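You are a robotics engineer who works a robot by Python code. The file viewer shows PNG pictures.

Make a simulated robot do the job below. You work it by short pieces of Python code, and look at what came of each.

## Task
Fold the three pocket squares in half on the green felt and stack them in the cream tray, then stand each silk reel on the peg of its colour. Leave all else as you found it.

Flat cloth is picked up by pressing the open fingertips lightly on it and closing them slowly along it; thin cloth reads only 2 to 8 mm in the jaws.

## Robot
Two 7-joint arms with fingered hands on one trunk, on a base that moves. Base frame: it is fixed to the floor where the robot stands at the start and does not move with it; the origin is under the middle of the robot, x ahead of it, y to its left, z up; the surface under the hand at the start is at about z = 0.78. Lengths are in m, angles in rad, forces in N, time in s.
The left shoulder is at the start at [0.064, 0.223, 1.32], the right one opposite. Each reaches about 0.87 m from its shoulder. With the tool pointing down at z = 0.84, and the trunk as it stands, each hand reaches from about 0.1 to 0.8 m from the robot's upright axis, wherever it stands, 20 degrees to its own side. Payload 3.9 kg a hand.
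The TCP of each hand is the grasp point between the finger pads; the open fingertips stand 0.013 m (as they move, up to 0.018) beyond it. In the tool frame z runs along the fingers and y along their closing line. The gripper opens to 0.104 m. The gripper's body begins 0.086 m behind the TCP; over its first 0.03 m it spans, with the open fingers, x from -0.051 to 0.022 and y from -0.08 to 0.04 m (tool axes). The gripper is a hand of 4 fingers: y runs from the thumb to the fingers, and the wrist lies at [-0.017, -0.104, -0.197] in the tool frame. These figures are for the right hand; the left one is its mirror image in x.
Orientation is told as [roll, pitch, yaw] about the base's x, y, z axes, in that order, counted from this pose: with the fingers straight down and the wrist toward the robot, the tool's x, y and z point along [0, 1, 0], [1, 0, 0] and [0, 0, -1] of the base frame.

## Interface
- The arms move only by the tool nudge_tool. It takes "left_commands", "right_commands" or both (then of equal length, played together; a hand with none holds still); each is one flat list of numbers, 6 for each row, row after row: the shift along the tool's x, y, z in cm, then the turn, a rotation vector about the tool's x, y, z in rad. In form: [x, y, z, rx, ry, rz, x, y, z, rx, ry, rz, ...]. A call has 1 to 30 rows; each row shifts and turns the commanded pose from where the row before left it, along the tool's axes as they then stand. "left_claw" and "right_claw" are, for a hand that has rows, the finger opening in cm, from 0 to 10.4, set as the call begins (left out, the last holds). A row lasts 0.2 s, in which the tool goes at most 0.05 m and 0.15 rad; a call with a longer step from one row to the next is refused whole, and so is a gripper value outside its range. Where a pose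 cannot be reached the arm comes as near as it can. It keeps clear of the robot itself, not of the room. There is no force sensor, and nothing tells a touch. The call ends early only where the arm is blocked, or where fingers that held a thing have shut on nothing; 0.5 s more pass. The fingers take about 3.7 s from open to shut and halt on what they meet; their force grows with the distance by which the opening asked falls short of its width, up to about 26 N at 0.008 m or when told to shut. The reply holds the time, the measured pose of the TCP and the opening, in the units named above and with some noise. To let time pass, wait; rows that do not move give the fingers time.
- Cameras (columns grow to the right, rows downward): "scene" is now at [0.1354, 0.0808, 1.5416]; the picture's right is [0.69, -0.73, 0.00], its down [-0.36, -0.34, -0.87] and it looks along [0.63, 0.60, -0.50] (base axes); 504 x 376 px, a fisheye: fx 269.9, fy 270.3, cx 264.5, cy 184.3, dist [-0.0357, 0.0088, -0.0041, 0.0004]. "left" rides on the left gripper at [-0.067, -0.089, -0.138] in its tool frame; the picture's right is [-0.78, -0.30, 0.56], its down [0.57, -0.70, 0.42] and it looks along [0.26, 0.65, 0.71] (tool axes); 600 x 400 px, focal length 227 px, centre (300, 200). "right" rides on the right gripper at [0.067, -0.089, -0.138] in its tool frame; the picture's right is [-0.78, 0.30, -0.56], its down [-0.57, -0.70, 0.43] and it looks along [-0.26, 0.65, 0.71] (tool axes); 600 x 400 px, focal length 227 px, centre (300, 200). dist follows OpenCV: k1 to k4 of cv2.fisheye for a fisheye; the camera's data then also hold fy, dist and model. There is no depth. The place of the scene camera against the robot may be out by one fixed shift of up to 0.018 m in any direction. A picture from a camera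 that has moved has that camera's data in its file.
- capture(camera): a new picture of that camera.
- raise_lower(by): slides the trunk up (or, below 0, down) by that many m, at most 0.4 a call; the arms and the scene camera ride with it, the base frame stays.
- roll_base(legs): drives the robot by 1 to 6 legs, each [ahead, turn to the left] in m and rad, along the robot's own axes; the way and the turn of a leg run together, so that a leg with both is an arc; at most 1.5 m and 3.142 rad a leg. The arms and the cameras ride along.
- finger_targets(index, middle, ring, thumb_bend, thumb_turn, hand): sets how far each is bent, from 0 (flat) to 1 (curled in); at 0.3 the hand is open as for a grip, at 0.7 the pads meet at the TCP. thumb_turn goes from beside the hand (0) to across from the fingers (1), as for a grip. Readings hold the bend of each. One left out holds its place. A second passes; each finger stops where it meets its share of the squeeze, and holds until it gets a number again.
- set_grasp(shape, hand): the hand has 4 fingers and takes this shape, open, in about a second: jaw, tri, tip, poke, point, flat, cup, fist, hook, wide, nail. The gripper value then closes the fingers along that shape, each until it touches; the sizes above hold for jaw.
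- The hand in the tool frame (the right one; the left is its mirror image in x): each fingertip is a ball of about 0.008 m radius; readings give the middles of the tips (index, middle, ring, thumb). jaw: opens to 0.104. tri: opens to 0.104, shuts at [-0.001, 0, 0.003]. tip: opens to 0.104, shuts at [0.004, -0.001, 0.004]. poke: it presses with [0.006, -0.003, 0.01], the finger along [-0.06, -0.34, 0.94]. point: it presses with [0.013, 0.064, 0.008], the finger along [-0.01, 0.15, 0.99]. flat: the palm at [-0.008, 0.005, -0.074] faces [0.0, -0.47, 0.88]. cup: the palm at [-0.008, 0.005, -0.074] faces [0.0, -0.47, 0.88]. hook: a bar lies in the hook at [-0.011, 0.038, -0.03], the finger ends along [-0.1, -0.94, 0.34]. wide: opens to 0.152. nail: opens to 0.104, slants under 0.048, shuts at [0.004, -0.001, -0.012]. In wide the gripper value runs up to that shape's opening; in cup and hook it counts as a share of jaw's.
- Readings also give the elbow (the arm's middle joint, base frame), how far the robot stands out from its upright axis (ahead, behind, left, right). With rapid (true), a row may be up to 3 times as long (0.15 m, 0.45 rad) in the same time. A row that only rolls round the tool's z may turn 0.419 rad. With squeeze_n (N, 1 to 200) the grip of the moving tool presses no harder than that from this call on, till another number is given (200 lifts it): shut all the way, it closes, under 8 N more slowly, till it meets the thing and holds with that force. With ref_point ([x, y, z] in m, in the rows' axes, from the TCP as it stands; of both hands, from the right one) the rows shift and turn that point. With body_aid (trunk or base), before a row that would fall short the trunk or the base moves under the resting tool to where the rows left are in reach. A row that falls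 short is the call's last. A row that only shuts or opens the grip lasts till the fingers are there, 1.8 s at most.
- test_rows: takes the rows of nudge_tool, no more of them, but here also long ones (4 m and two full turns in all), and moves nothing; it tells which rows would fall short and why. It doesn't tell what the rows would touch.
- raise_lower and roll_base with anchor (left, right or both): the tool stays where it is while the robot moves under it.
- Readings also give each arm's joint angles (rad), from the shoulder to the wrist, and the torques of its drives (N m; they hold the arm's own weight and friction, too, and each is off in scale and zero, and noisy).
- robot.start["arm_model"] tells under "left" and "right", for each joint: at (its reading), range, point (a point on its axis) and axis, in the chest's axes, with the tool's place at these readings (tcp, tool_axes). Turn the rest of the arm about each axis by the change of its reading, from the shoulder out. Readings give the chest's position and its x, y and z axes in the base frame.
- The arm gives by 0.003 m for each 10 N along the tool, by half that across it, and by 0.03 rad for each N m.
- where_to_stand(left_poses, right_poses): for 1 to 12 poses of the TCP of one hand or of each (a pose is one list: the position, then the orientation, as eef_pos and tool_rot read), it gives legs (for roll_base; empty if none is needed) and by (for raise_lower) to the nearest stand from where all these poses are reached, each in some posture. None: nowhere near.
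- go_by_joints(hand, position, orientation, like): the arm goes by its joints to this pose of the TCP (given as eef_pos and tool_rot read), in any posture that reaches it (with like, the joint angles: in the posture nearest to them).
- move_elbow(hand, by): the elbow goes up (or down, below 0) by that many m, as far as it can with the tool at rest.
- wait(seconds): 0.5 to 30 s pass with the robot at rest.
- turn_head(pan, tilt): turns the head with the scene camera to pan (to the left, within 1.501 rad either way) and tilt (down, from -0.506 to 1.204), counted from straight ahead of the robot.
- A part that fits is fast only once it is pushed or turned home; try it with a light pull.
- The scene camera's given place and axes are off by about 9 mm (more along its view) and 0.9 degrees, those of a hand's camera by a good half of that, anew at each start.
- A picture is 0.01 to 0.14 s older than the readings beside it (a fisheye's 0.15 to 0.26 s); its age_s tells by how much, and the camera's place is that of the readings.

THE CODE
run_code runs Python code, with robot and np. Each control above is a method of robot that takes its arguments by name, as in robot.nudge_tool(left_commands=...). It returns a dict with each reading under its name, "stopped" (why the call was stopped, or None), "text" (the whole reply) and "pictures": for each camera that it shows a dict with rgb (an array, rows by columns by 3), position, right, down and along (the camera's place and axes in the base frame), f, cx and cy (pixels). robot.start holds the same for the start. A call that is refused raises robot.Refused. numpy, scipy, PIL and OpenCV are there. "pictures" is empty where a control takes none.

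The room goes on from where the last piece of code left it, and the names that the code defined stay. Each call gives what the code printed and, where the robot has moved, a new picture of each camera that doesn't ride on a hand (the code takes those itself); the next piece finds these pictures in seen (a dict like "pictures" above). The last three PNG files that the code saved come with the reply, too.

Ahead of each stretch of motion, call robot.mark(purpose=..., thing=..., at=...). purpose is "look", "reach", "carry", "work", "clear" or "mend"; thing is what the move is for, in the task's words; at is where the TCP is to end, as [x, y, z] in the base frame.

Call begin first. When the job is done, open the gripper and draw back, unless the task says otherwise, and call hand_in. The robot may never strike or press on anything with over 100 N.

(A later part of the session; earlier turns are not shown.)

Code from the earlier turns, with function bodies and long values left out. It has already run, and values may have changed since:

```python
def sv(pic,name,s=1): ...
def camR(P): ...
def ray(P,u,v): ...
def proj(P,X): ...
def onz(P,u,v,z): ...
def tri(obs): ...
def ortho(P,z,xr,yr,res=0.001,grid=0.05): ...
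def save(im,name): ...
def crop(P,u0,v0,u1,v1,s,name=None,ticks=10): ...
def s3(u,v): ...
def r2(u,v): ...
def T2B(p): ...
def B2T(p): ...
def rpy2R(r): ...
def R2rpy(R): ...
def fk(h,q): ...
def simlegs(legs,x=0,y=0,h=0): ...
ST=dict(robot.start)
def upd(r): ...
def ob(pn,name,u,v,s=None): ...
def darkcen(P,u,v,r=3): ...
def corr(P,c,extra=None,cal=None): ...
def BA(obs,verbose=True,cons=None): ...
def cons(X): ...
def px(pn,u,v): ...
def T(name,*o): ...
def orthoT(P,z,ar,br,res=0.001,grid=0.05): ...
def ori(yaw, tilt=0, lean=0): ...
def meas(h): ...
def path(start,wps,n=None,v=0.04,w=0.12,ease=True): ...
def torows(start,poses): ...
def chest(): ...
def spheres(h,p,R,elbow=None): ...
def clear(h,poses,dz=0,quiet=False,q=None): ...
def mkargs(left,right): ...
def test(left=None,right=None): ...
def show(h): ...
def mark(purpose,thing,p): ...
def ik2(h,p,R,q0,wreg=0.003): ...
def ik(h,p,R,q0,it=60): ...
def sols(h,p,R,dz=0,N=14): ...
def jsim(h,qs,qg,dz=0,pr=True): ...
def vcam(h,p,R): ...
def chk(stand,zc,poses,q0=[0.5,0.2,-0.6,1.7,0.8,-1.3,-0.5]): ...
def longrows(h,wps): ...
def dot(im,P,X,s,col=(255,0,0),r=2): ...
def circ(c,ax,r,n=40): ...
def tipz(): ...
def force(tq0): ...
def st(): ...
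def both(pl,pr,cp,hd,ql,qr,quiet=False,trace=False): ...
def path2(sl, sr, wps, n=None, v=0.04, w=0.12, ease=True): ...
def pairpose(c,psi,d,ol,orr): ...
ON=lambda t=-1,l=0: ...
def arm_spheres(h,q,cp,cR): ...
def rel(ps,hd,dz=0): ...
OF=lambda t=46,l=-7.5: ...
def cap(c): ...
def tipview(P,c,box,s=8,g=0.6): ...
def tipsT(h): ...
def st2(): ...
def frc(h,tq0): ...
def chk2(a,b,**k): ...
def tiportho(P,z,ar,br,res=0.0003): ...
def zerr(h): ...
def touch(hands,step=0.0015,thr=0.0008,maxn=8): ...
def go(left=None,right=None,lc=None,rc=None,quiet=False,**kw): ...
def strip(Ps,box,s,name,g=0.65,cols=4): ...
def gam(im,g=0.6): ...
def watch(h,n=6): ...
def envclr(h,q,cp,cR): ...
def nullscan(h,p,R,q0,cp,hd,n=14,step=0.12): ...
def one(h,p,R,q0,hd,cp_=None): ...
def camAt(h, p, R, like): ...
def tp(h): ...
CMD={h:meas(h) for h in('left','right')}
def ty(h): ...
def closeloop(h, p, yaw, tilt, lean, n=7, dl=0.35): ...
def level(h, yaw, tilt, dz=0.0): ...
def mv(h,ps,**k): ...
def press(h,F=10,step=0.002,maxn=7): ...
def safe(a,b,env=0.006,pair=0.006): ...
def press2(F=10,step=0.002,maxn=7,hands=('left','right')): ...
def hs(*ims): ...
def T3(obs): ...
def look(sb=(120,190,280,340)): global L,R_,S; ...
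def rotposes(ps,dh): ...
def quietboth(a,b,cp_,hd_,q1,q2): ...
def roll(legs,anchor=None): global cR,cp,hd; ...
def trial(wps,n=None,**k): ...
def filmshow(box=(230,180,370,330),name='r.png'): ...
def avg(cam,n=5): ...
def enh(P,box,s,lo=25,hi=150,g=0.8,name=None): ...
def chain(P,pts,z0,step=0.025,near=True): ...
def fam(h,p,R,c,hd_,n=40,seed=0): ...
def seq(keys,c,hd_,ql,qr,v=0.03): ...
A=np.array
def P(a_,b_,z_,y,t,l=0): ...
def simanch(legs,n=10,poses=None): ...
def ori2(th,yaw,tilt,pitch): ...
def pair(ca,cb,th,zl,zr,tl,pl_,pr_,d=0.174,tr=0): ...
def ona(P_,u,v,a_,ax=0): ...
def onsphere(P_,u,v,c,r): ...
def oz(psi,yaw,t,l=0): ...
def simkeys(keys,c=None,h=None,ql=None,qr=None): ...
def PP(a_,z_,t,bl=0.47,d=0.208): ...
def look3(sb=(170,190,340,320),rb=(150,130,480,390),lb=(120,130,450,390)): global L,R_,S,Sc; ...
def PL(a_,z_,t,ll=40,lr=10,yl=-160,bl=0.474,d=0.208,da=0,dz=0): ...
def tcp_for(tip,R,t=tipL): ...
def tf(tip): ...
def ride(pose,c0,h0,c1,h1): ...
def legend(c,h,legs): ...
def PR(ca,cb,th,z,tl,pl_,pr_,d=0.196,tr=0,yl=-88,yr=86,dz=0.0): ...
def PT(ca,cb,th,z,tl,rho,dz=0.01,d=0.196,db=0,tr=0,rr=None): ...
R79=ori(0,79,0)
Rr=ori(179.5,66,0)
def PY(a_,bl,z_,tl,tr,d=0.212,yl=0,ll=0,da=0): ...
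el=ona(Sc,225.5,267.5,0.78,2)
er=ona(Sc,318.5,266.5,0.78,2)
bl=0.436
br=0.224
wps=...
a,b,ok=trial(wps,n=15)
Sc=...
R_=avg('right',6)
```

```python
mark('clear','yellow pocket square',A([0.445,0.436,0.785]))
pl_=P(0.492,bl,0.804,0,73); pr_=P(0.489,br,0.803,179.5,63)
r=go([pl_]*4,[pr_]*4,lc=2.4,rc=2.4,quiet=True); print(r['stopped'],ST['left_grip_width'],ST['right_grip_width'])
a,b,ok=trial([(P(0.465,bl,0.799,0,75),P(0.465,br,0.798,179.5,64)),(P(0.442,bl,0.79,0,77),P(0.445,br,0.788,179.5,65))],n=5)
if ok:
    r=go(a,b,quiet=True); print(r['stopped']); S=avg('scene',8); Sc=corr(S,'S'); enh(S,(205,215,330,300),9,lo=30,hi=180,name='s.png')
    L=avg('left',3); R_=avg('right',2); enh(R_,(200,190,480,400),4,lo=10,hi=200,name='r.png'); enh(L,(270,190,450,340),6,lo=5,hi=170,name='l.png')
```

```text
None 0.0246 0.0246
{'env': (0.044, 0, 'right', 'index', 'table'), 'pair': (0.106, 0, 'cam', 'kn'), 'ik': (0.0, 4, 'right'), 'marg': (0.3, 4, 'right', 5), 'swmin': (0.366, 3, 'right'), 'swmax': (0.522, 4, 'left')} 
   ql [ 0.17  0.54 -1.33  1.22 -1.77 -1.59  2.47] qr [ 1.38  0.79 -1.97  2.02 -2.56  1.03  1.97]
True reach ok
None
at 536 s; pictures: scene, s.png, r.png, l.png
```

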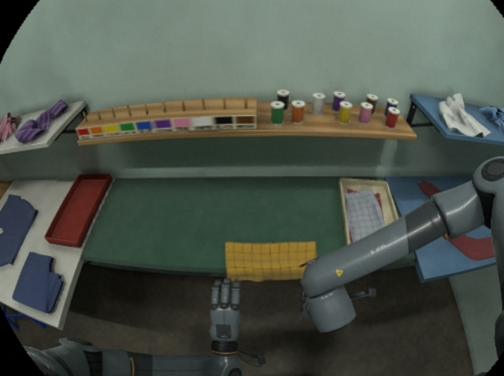

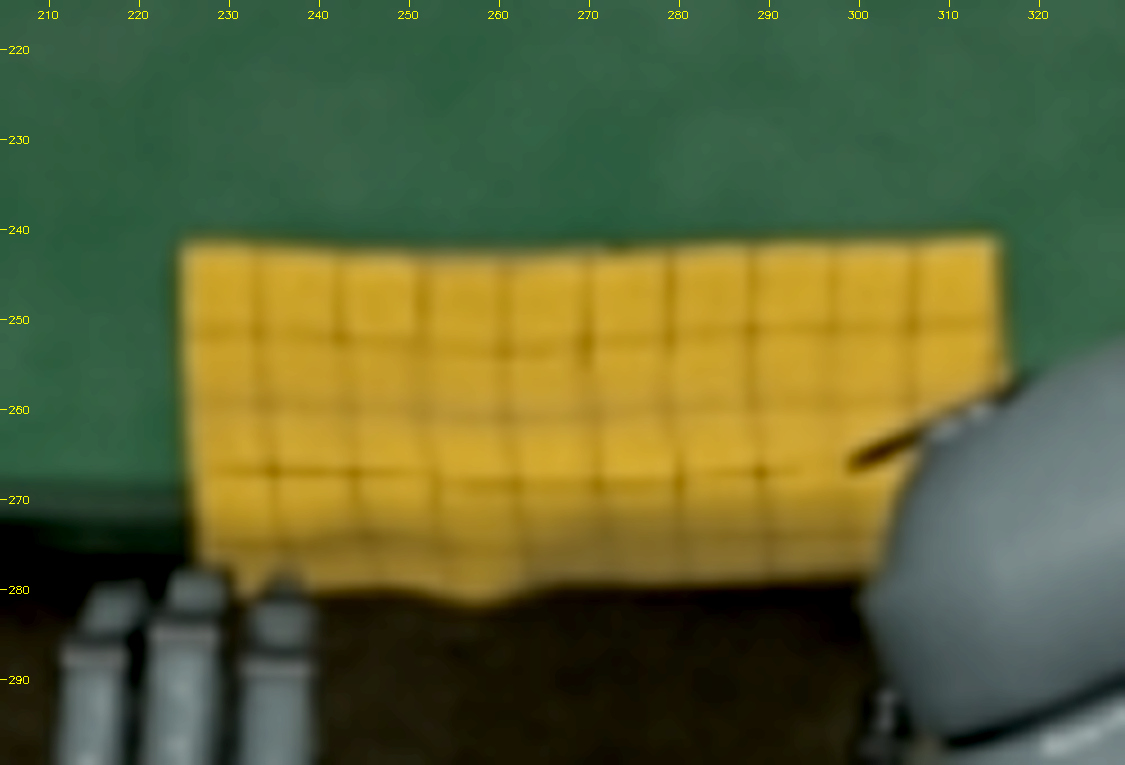

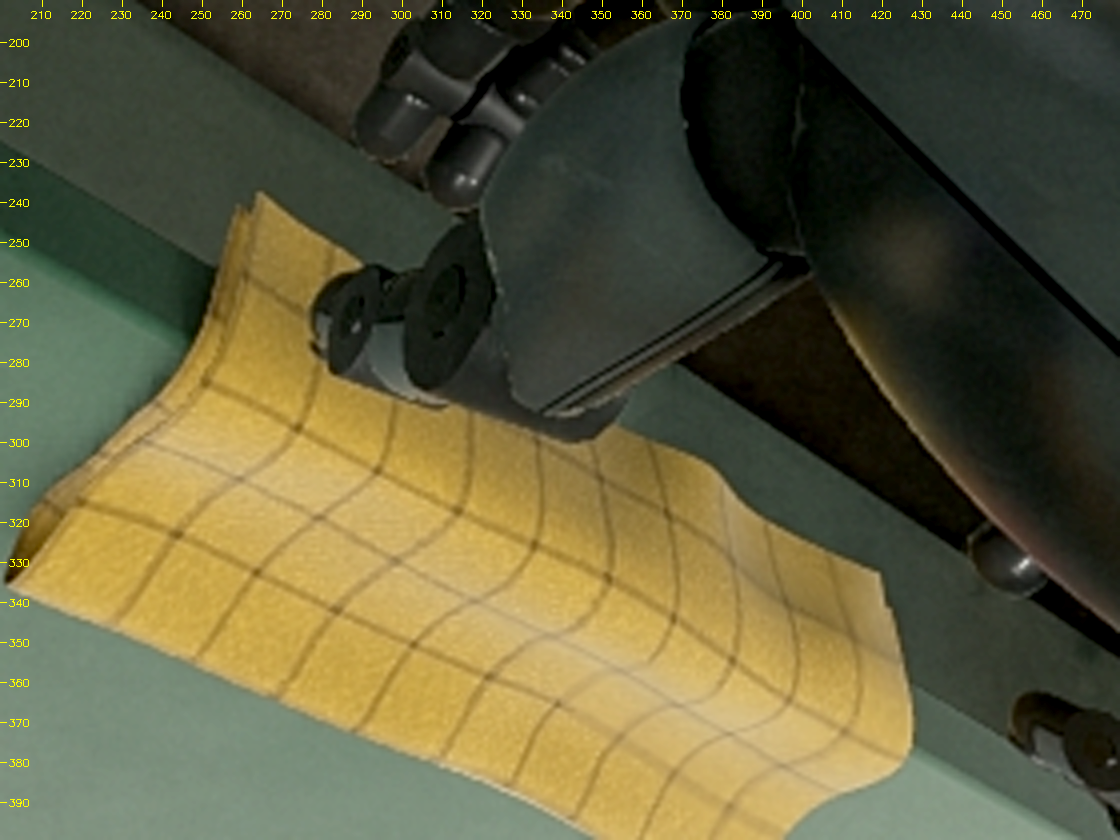

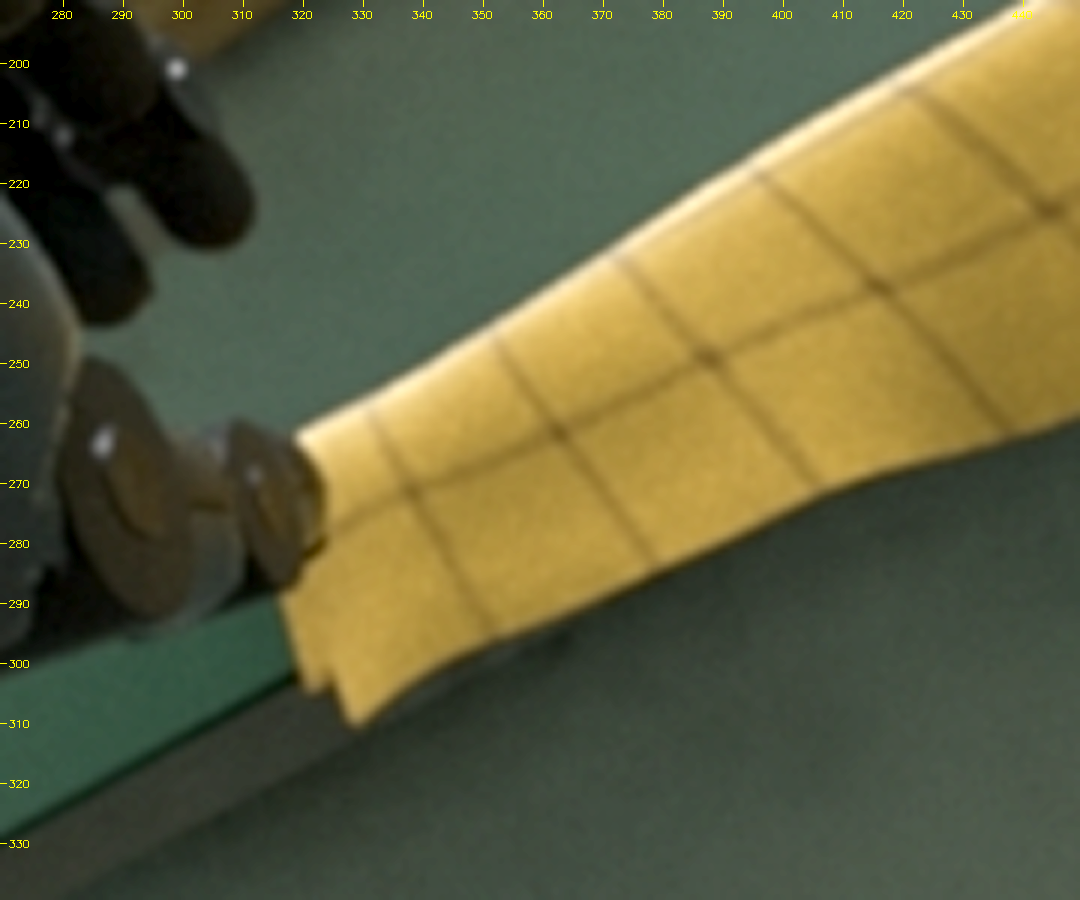

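```python
print('L up',T3([(R_,420,332),(L,329,310)]),[ona(L,329,310,a_).round(3) for a_ in (0.48,0.49)],'lo',[ona(L,322,305,a_).round(3) for a_ in (0.49,0.497)])
print('L mid',T3([(Sc,245,280),(L,379,285)]),T3([(Sc,254,281),(L,407,272)]))
print('R up',[ona(R_,264,237,a_).round(3) for a_ in (0.48,0.49,0.497)],'lo',[ona(R_,259,240,a_).round(3) for a_ in (0.49,0.497,0.502)],'edge',ona(R_,230,266,0.778,2).round(3),'line2',ona(R_,251,285,0.787,2).round(3))
print('table bot L',[ona(L,280,323,a_).round(3) for a_ in (0.498,0.505)])
S2=avg('scene',3); print(np.abs(S2['rgb'][235:285,220:300].astype(int)-S['rgb'][235:285,220:300]).mean())
```

```text
L up [0.485 0.453 0.74 ] [array([0.48 , 0.451, 0.741]), array([0.49 , 0.455, 0.741])] lo [array([0.49 , 0.459, 0.747]), array([0.497, 0.462, 0.748])]
L mid [0.489 0.407 0.739] [0.487 0.383 0.738]
R up [array([0.48 , 0.207, 0.754]), array([0.49 , 0.211, 0.74 ]), array([0.497, 0.214, 0.73 ])] lo [array([0.49 , 0.207, 0.748]), array([0.497, 0.21 , 0.739]), array([0.502, 0.211, 0.732])] edge [0.507 0.195 0.778] line2 [0.505 0.217 0.787]
table bot L [array([0.498, 0.512, 0.752]), array([0.505, 0.516, 0.753])]
0.8004166666666667
at 537 s; pictures: none, as the robot has not moved
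```

```python
bl,br=0.435,0.229
a,b,ok=trial([((A([0.443,bl,0.776]),R79),(A([0.447,br,0.774]),Rr)),((A([0.455,bl,0.7725]),R79),(A([0.462,br,0.7705]),Rr))],n=10,ease=False)
if ok:
    mark('reach','folded yellow pocket square',A([0.478,bl,0.78]))
    r=go(a,b,lc=8.0,rc=8.0,quiet=True); print(ST['left_grip_width'],ST['right_grip_width'],tipsT('left')[3],tipsT('right')[0])
    a,b,ok=trial([((A([0.508,bl,0.7725]),R79),(A([0.518,br,0.7705]),Rr))],n=5)
if ok:
    r=go(a,b,quiet=True); print(r['stopped'],tipsT('left')[3],tipsT('right')[0])
    film=[cap('left'),cap('right')]
    k=np.arange(1,11)
    ka=np.interp(k,[0,3,6,9,10],[0.508,0.503,0.497,0.491,0.489]); kz=np.interp(k,[0,3,6,10],[0.7725,0.774,0.776,0.780])
    ra=np.interp(k,[0,3,6,9,10],[0.518,0.510,0.502,0.495,0.492]); rz=np.interp(k,[0,3,6,10],[0.7705,0.7727,0.775,0.780])
    r=go([(A([x,bl,z]),R79) for x,z in zip(ka,kz)],[(A([x,br,z]),Rr) for x,z in zip(ra,rz)],lc=2.8,rc=2.8,quiet=True); print(r['stopped'],tipsT('left')[3],tipsT('right')[0])
    film+=[cap('left'),cap('right')]
    ims=[gam(crop(p,240,180,380,320,4,None),0.6) for p in film]; save(np.vstack([np.hstack(ims[:2]),np.hstack(ims[2:])]),'r.png')
```

```text
{'env': (0.06, 9, 'right', 'ring', 'table'), 'pair': (0.106, 3, 'cam', 'kn'), 'ik': (0.0, 9, 'right'), 'marg': (0.26, 3, 'right', 5), 'swmin': (0.369, 0, 'right'), 'swmax': (0.549, 9, 'left')} 
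   ql [ 0.14  0.45 -1.22  1.06 -1.88 -1.56  2.56] qr [ 1.31  0.76 -1.93  1.93 -2.59  1.02  1.94]
True reach ok
0.0808 0.0816 [0.4487 0.4349 0.7214] [0.4452 0.2191 0.725 ]
{'env': (0.004, 4, 'right', 'ring', 'table'), 'pair': (0.108, 0, 'cam', 'kn'), 'ik': (0.0, 4, 'right'), 'marg': (0.29, 0, 'right', 5), 'swmin': (0.393, 0, 'right'), 'swmax': (0.567, 4, 'left')} 
   ql [ 0.3   0.42 -1.33  0.94 -1.72 -1.57  2.61] qr [ 1.31  0.75 -1.88  1.76 -2.48  0.91  1.77]
False reach ok
at 539 s; pictures: scene
```

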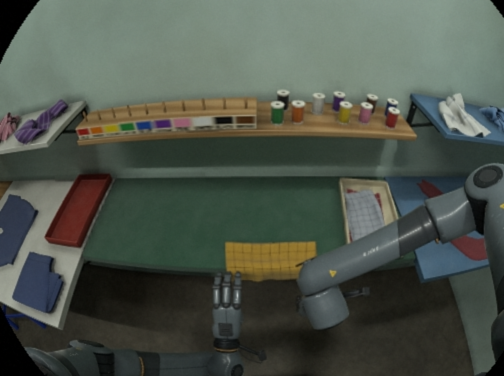

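```python
a,b=path2(CMD['left'],CMD['right'],[((A([0.508,bl,0.7735]),R79),(A([0.518,br,0.7705]),Rr))],n=5)
r=go(a,b,quiet=True); print(r['stopped'],tipsT('left')[3],tipsT('right')[0])
film=[cap('left'),cap('right')]
if not r['stopped']:
    k=np.arange(1,11)
    ka=np.interp(k,[0,3,6,9,10],[0.508,0.503,0.497,0.491,0.489]); kz=np.interp(k,[0,3,6,10],[0.7735,0.7745,0.776,0.780])
    ra=np.interp(k,[0,3,6,9,10],[0.518,0.510,0.502,0.495,0.492]); rz=np.interp(k,[0,3,6,10],[0.7705,0.7727,0.775,0.780])
    r=go([(A([x,bl,z]),R79) for x,z in zip(ka,kz)],[(A([x,br,z]),Rr) for x,z in zip(ra,rz)],lc=2.8,rc=2.8,quiet=True); print(r['stopped'],tipsT('left')[3],tipsT('right')[0])
film+=[cap('left'),cap('right')]
ims=[gam(crop(p,240,180,380,320,4,None),0.6) for p in film]; save(np.vstack([np.hstack(ims[:2]),np.hstack(ims[2:])]),'r.png')
```

```text
None [0.5015 0.4352 0.7231] [0.5015 0.2188 0.7248]
STOPPED stopped in row 10 (right hand): the held thing left the tool; the commanded pose is now the measured one
stopped in row 10 (right hand): the held thing left the tool; the commanded pose is now the measured one [0.4883 0.4354 0.7554] [0.4866 0.2196 0.7565]
at 543 s; pictures: scene, r.png
```

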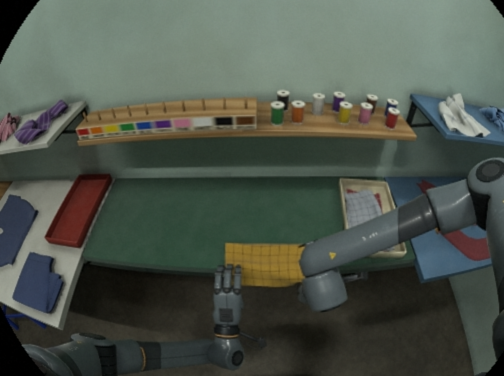

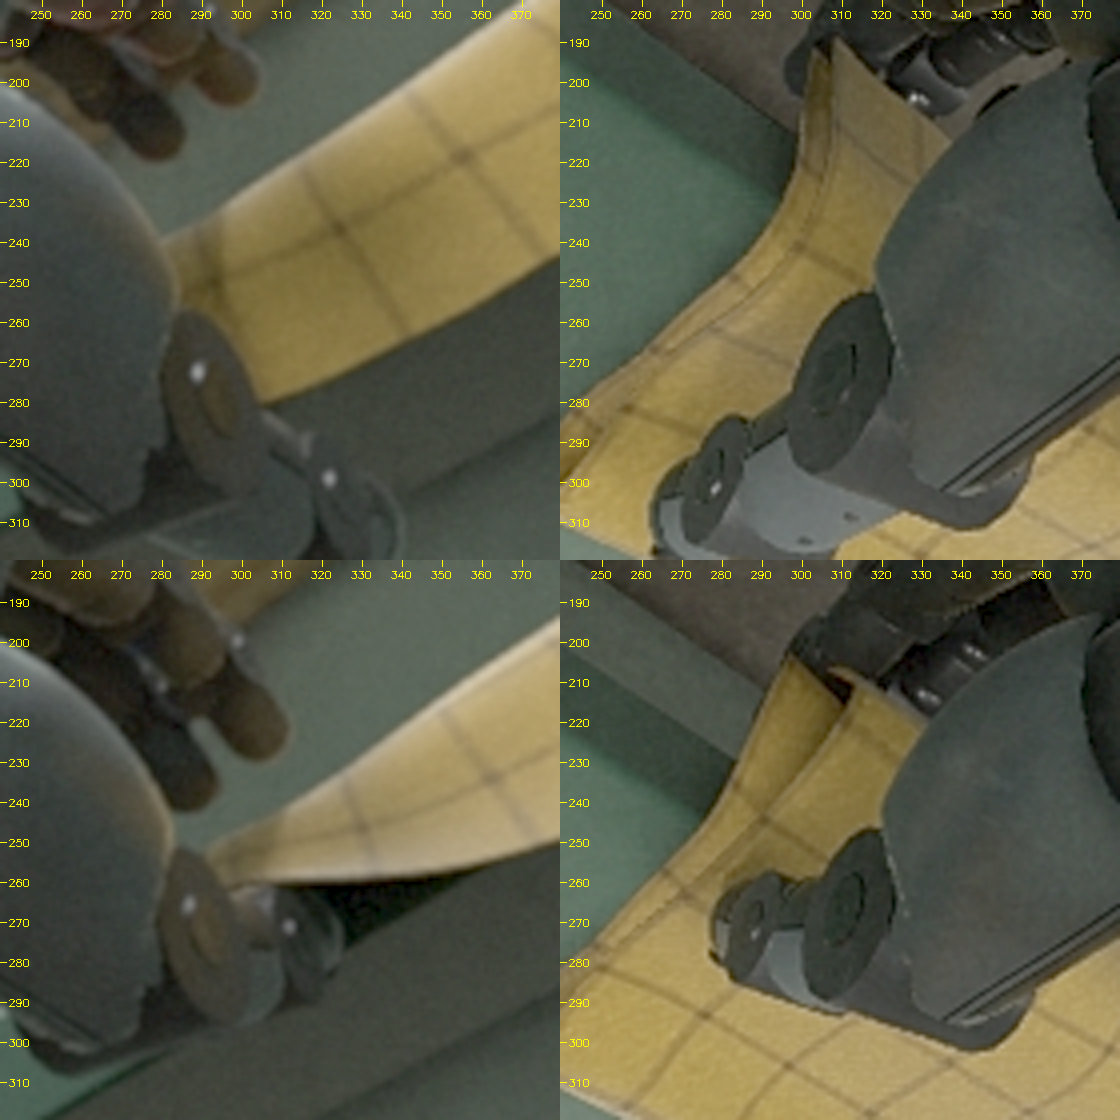

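```python
CMD['left']=meas('left'); CMD['right']=meas('right'); l0,r0=CMD['left'][0],CMD['right'][0]; print(l0,r0)
fs=(0.15,0.35,0.6,0.8,0.95,1,1,1,1)
a=[(l0+(A([0.479,bl,0.780])-l0)*f,R79) for f in fs]; b=[(r0+(A([0.479,br,0.779])-r0)*f,Rr) for f in fs]
r=go(a,b,lc=0,rc=0,quiet=True); print(r['stopped'],ST['left_grip_width'],ST['right_grip_width'],ST['left_fingertips'],ST['right_fingertips'],meas('left')[0],meas('right')[0])
L=avg('left',8); enh(L,(265,200,385,305),8,lo=0,hi=110,g=0.7,name='l.png'); R_=avg('right',4); enh(R_,(245,205,345,295),9,lo=5,hi=150,name='r.png')
S=avg('scene',4); Sc=corr(S,'S'); enh(S,(205,215,330,300),9,lo=30,hi=180,name='s.png')
```

```text
[0.4889 0.435  0.7776] [0.492  0.2284 0.7783]
None 0.0 0.0 [[-0.0077, 0.0042, 0.0046], [0.0103, 0.0039, 0.0051], [0.0294, 0.0, 0.001], [0.0006, -0.0111, 0.0043]] [[0.0073, 0.0009, 0.0039], [-0.0116, 0.0039, 0.0045], [-0.0288, 0.0004, 0.0005], [-0.0028, -0.0087, 0.0038]] [0.4786 0.4353 0.7806] [0.4792 0.2286 0.7787]
at 545 s; pictures: scene, l.png, r.png, s.png
```

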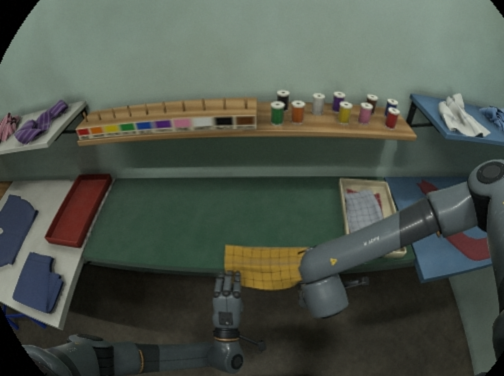

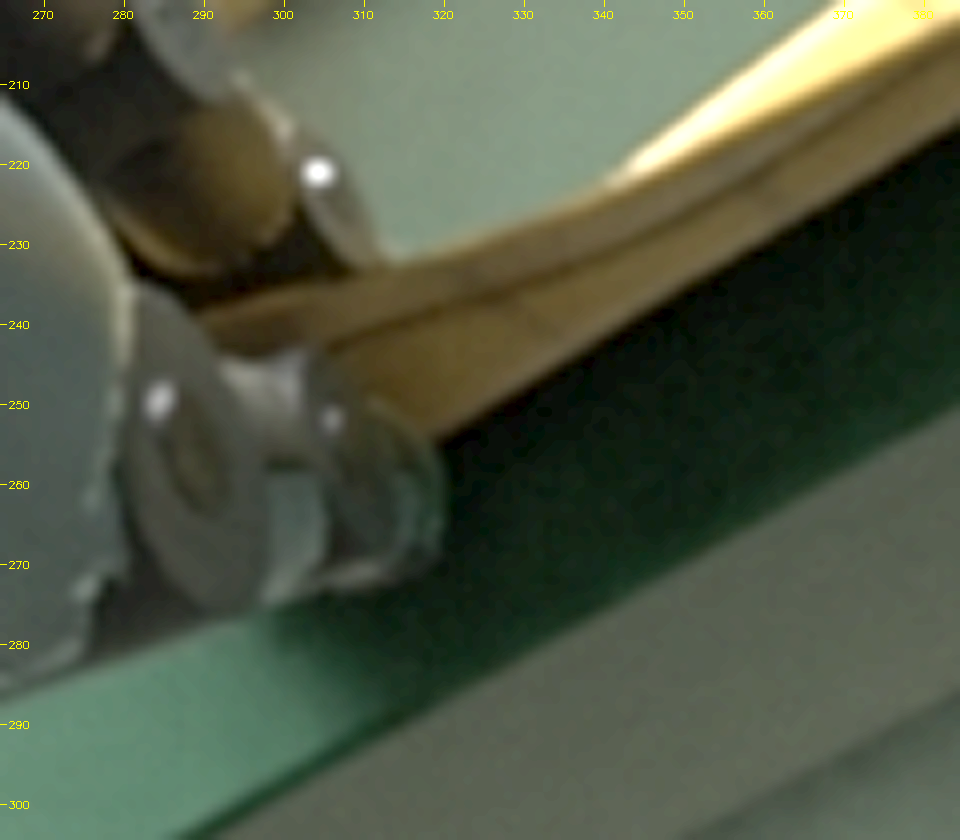

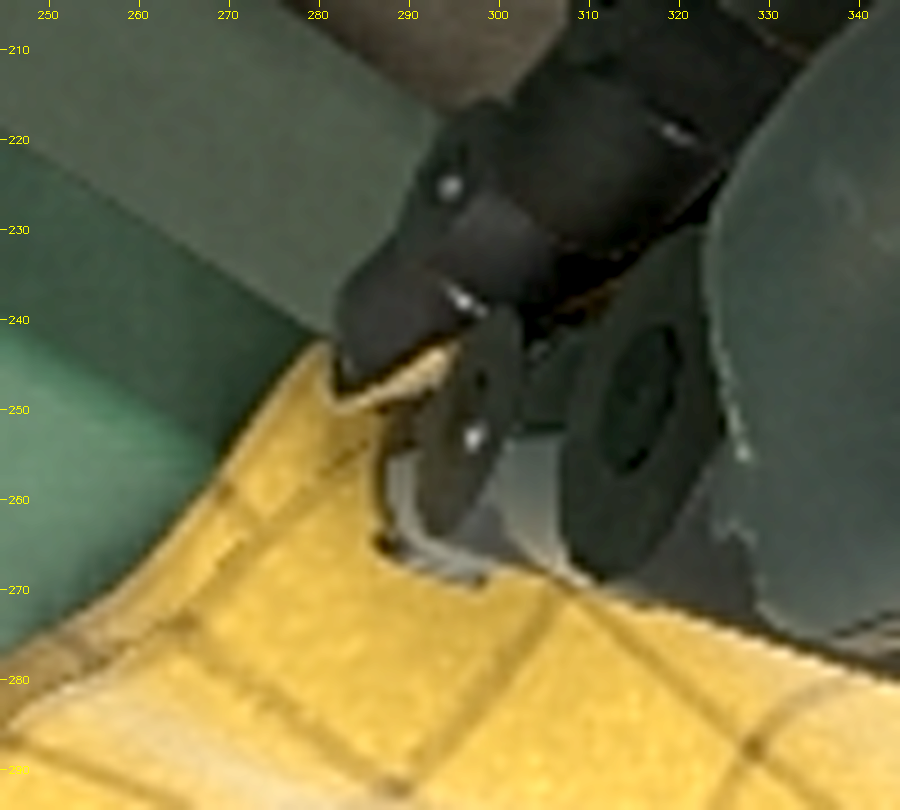

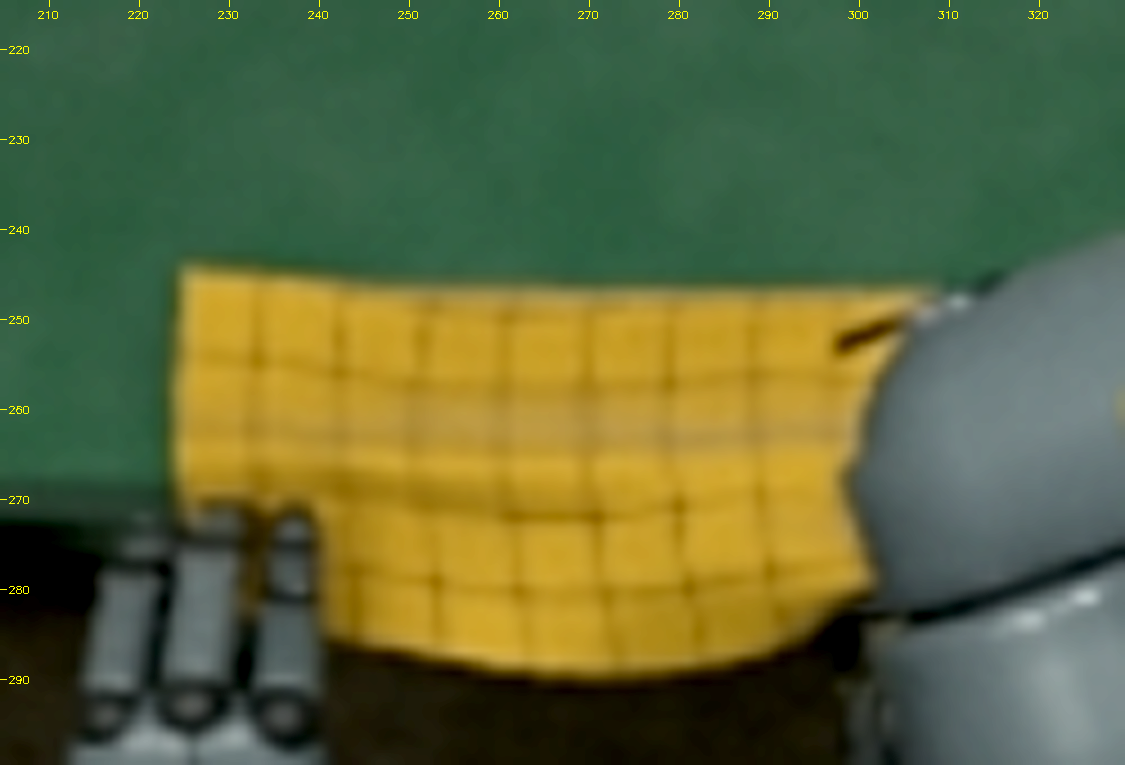

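```python
print(proj(L,T2B(meas('right')[0])))
L=avg('left',10); enh(L,(420,0,600,200),6,lo=0,hi=130,g=0.7,name='l.png'); R_=avg('right',10); enh(R_,(255,205,335,285),12,lo=0,hi=110,g=0.6,name='r.png')
```

```text
[604.9253  43.3096]
at 545 s; pictures: l.png, r.png
```

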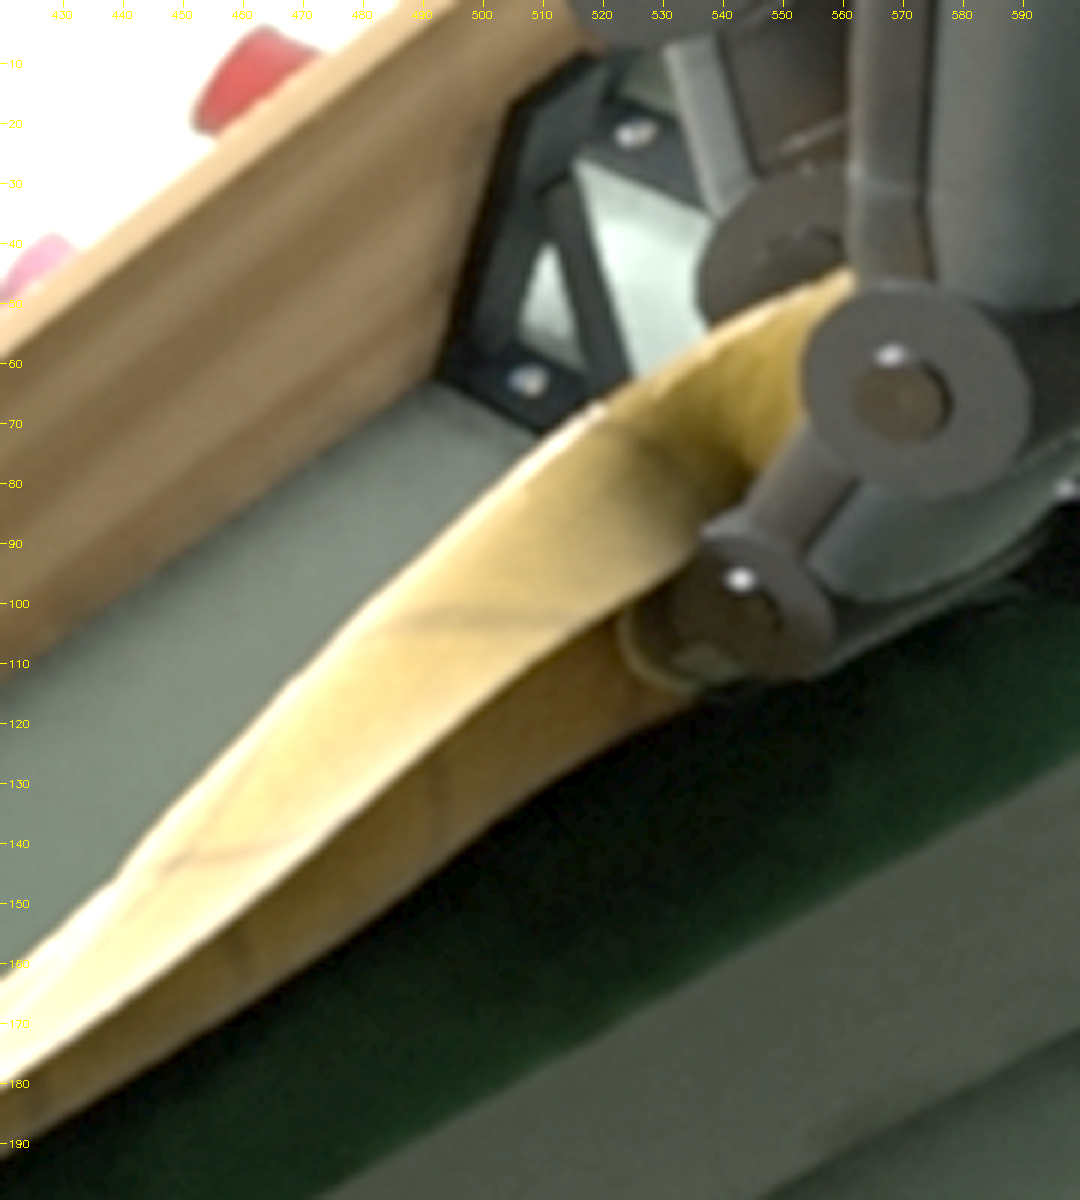

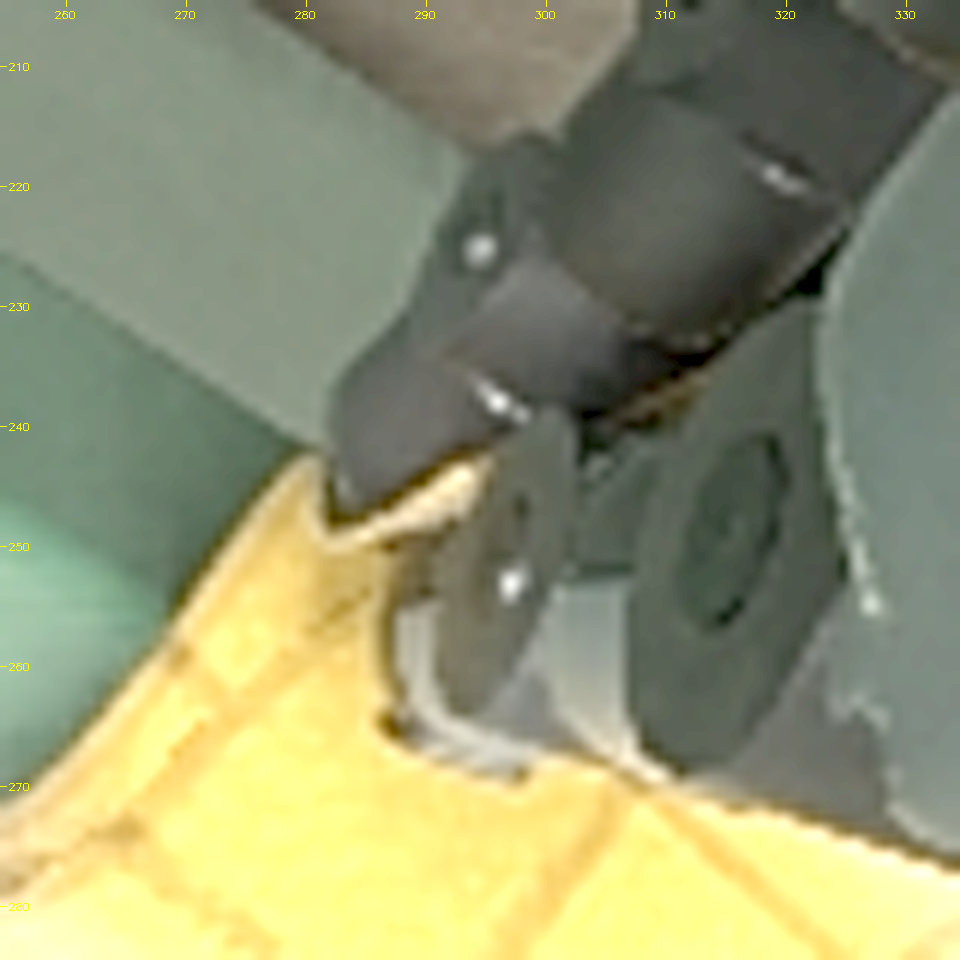

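```python
cp,cR=chest(); hd=np.degrees(np.arctan2(cR[1,0],cR[0,0]))
legs=[[0.218,-0.322]]; c1,h1=legend(cp,hd,legs); print(c1,h1)
d=0.205
fin0=PR(0.645,0.19,12,0.914,46,0,0,dz=0.016,d=d)
car=tuple(ride(p,c1,h1,cp,hd) for p in fin0); print(car[0][0],car[1][0])
wps=[(P(0.488,bl,0.82,-3,66,0),P(0.488,bl-d,0.82,179.5,57)),PR(0.51,0.338,82,0.885,8,44,35,dz=0.004,d=d),PR(0.497,0.35,55,0.914,28,20,15,dz=0.012,d=d),car]
simkeys([(CMD['left'],CMD['right'])]+wps)
a,b,ok=trial(wps,n=22); print(max(np.linalg.norm(x[0]-y[0]) for x,y in zip(a,b)))
if ok:
    mark('carry','folded yellow pocket square',A([0.755,0.06,0.83]))
    r=go(a,b); print(r['stopped'],ST['left_joint angles'],ST['right_joint angles'])
    L=avg('left',2); R_=avg('right',2); enh(R_,(200,180,520,400),4,lo=10,hi=170,name='r.png'); enh(L,(250,0,600,400),3,lo=10,hi=170,name='l.png')
```

```text
[0.2182 0.3077 1.2203] -19.113749290334525
[0.5348 0.4203 0.914 ] [0.3581 0.3165 0.93  ]
[0.488 0.435 0.82 ] [0.488 0.23  0.82 ] (0.042, 2, 'right', 'ring', 'table') 0.104 0.0 (0.32, 0, 'right', 5) 0.383 0.551 
     [ 0.25  0.69 -1.33  1.5  -1.54 -1.36  2.28] [ 1.37  0.89 -1.81  1.9  -2.19  0.96  1.56]
[0.5243 0.4395 0.885 ] [0.4957 0.2365 0.889 ] (0.053, 0, 'right', 'index', 'table') 0.079 0.0 (0.59, 7, 'left', 4) 0.375 0.468 
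     [ 0.26  0.78 -1.17  1.93 -0.98 -1.2   1.63] [ 1.43  1.01 -1.68  1.74 -1.45  1.04  1.11]
[0.5558 0.434  0.914 ] [0.4382 0.266  0.926 ] (0.115, 0, 'left', 'thumbbase', 'table') 0.05 0.0 (0.46, 8, 'left', 4) 0.362 0.412 
     [ 0.53  0.82 -1.2   2.06 -0.39 -1.24  0.84] [ 1.35  1.09 -1.59  1.79 -1.09  1.05  1.36]
[0.5348 0.4203 0.914 ] [0.3581 0.3165 0.93  ] (0.144, 8, 'left', 'index', 'table') 0.034 0.0 (0.33, 8, 'left', 4) 0.345 0.406 
     [ 0.66  0.97 -1.3   2.18 -0.15 -1.09  0.46] [ 1.31  1.1  -1.62  1.98 -1.03  0.83  1.87]
{'env': (0.042, 0, 'right', 'ring', 'table'), 'pair': (0.034, 21, 'cam', 'ring'), 'ik': (0.0, 21, 'right'), 'marg': (0.33, 21, 'left', 4), 'swmin': (0.345, 21, 'left'), 'swmax': (0.539, 0, 'left')} 
   ql [ 0.71  0.98 -1.35  2.18 -0.14 -1.09  0.51] qr [ 1.29  1.1  -1.6   1.97 -1.05  0.84  1.88]
True reach ok
0.20596407452492901
left t 550.1 pos [0.5338 0.4202 0.9148] err [-0.0011 -0.0001  0.0008] rot [-0.003  0.003 -0.001] w 0.0 tq [11.9, 4.02, 6.75, 3.25, -1.4, -0.14, 0.05]
right t 550.1 pos [0.3585 0.3159 0.9307] err [ 0.0004 -0.0006  0.0007] rot [-0.    -0.003 -0.005] w 0.0 tq [13.57, 4.05, 7.61, 0.79, 1.33, 0.41, -0.01]
None [0.754, 1.004, -1.389, 2.192, -0.145, -1.089, 0.543] [1.421, 1.108, -1.745, 1.99, -0.942, 0.768, 1.808]
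at 550 s; pictures: scene, r.png, l.png
```

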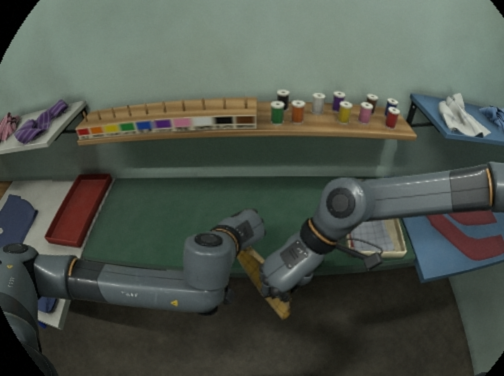

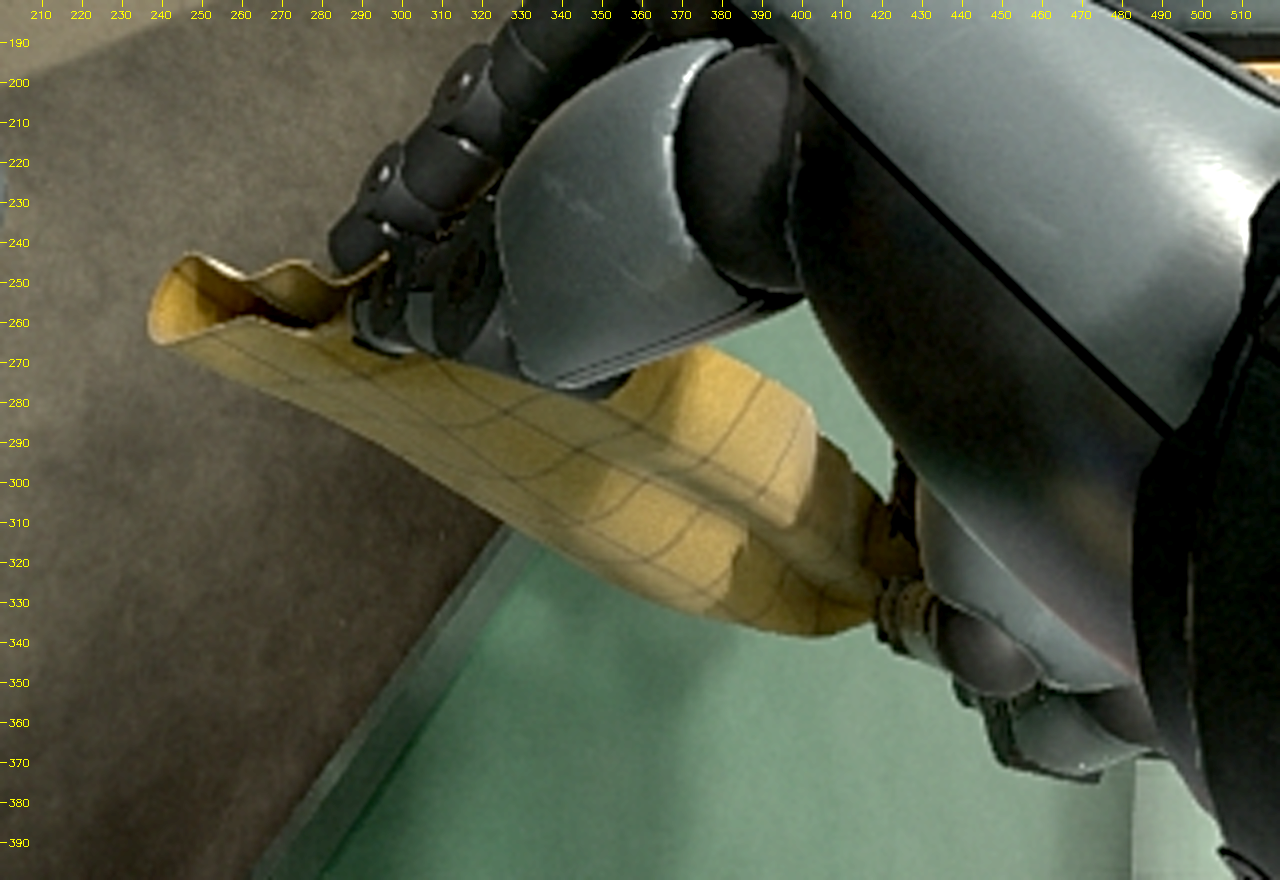

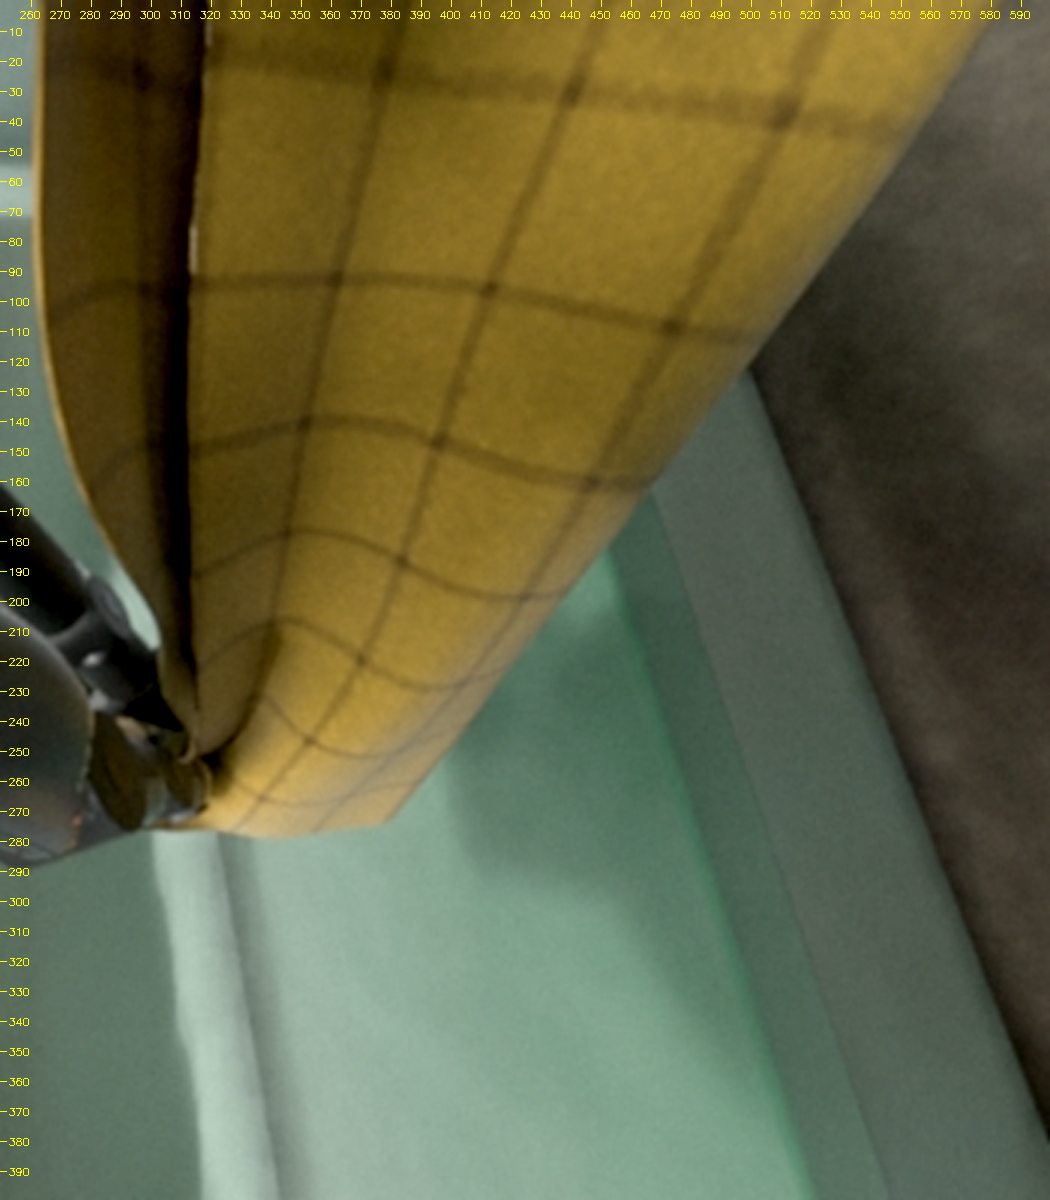

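```python
good=True
for f in (0.5,1,1.06):
    c_,h_=legend(cp,hd,[[legs[0][0]*f,legs[0][1]*f]]); W,_=quietboth([ride(CMD['left'],cp,hd,c_,h_)],[ride(CMD['right'],cp,hd,c_,h_)],c_,h_,ST['left_joint angles'],ST['right_joint angles']); print(f,W['env']); good&=W['env'][0]>0.012
if good:
    roll(legs)
    S=avg('scene',4); L=avg('left',2); R_=avg('right',2); Sc=corr(S,'S')
    enh(R_,(100,200,460,400),3,lo=10,hi=190,name='r.png'); enh(S,(270,195,385,325),7,lo=10,hi=190,name='s.png')
```

```text
0.5 (0.079, 0, 'left', 'kn', 'shelf')
1 (0.025, 0, 'left', 'palm3', 'shelf')
1.06 (0.02, 0, 'left', 'palm3', 'shelf')
chest [0.2155 0.3091 1.2193] hd -18.8 {'left': array([0.7425, 0.2157, 0.9152]), 'right': array([0.5427, 0.1716, 0.9299])}
at 552 s; pictures: scene, r.png, s.png
```

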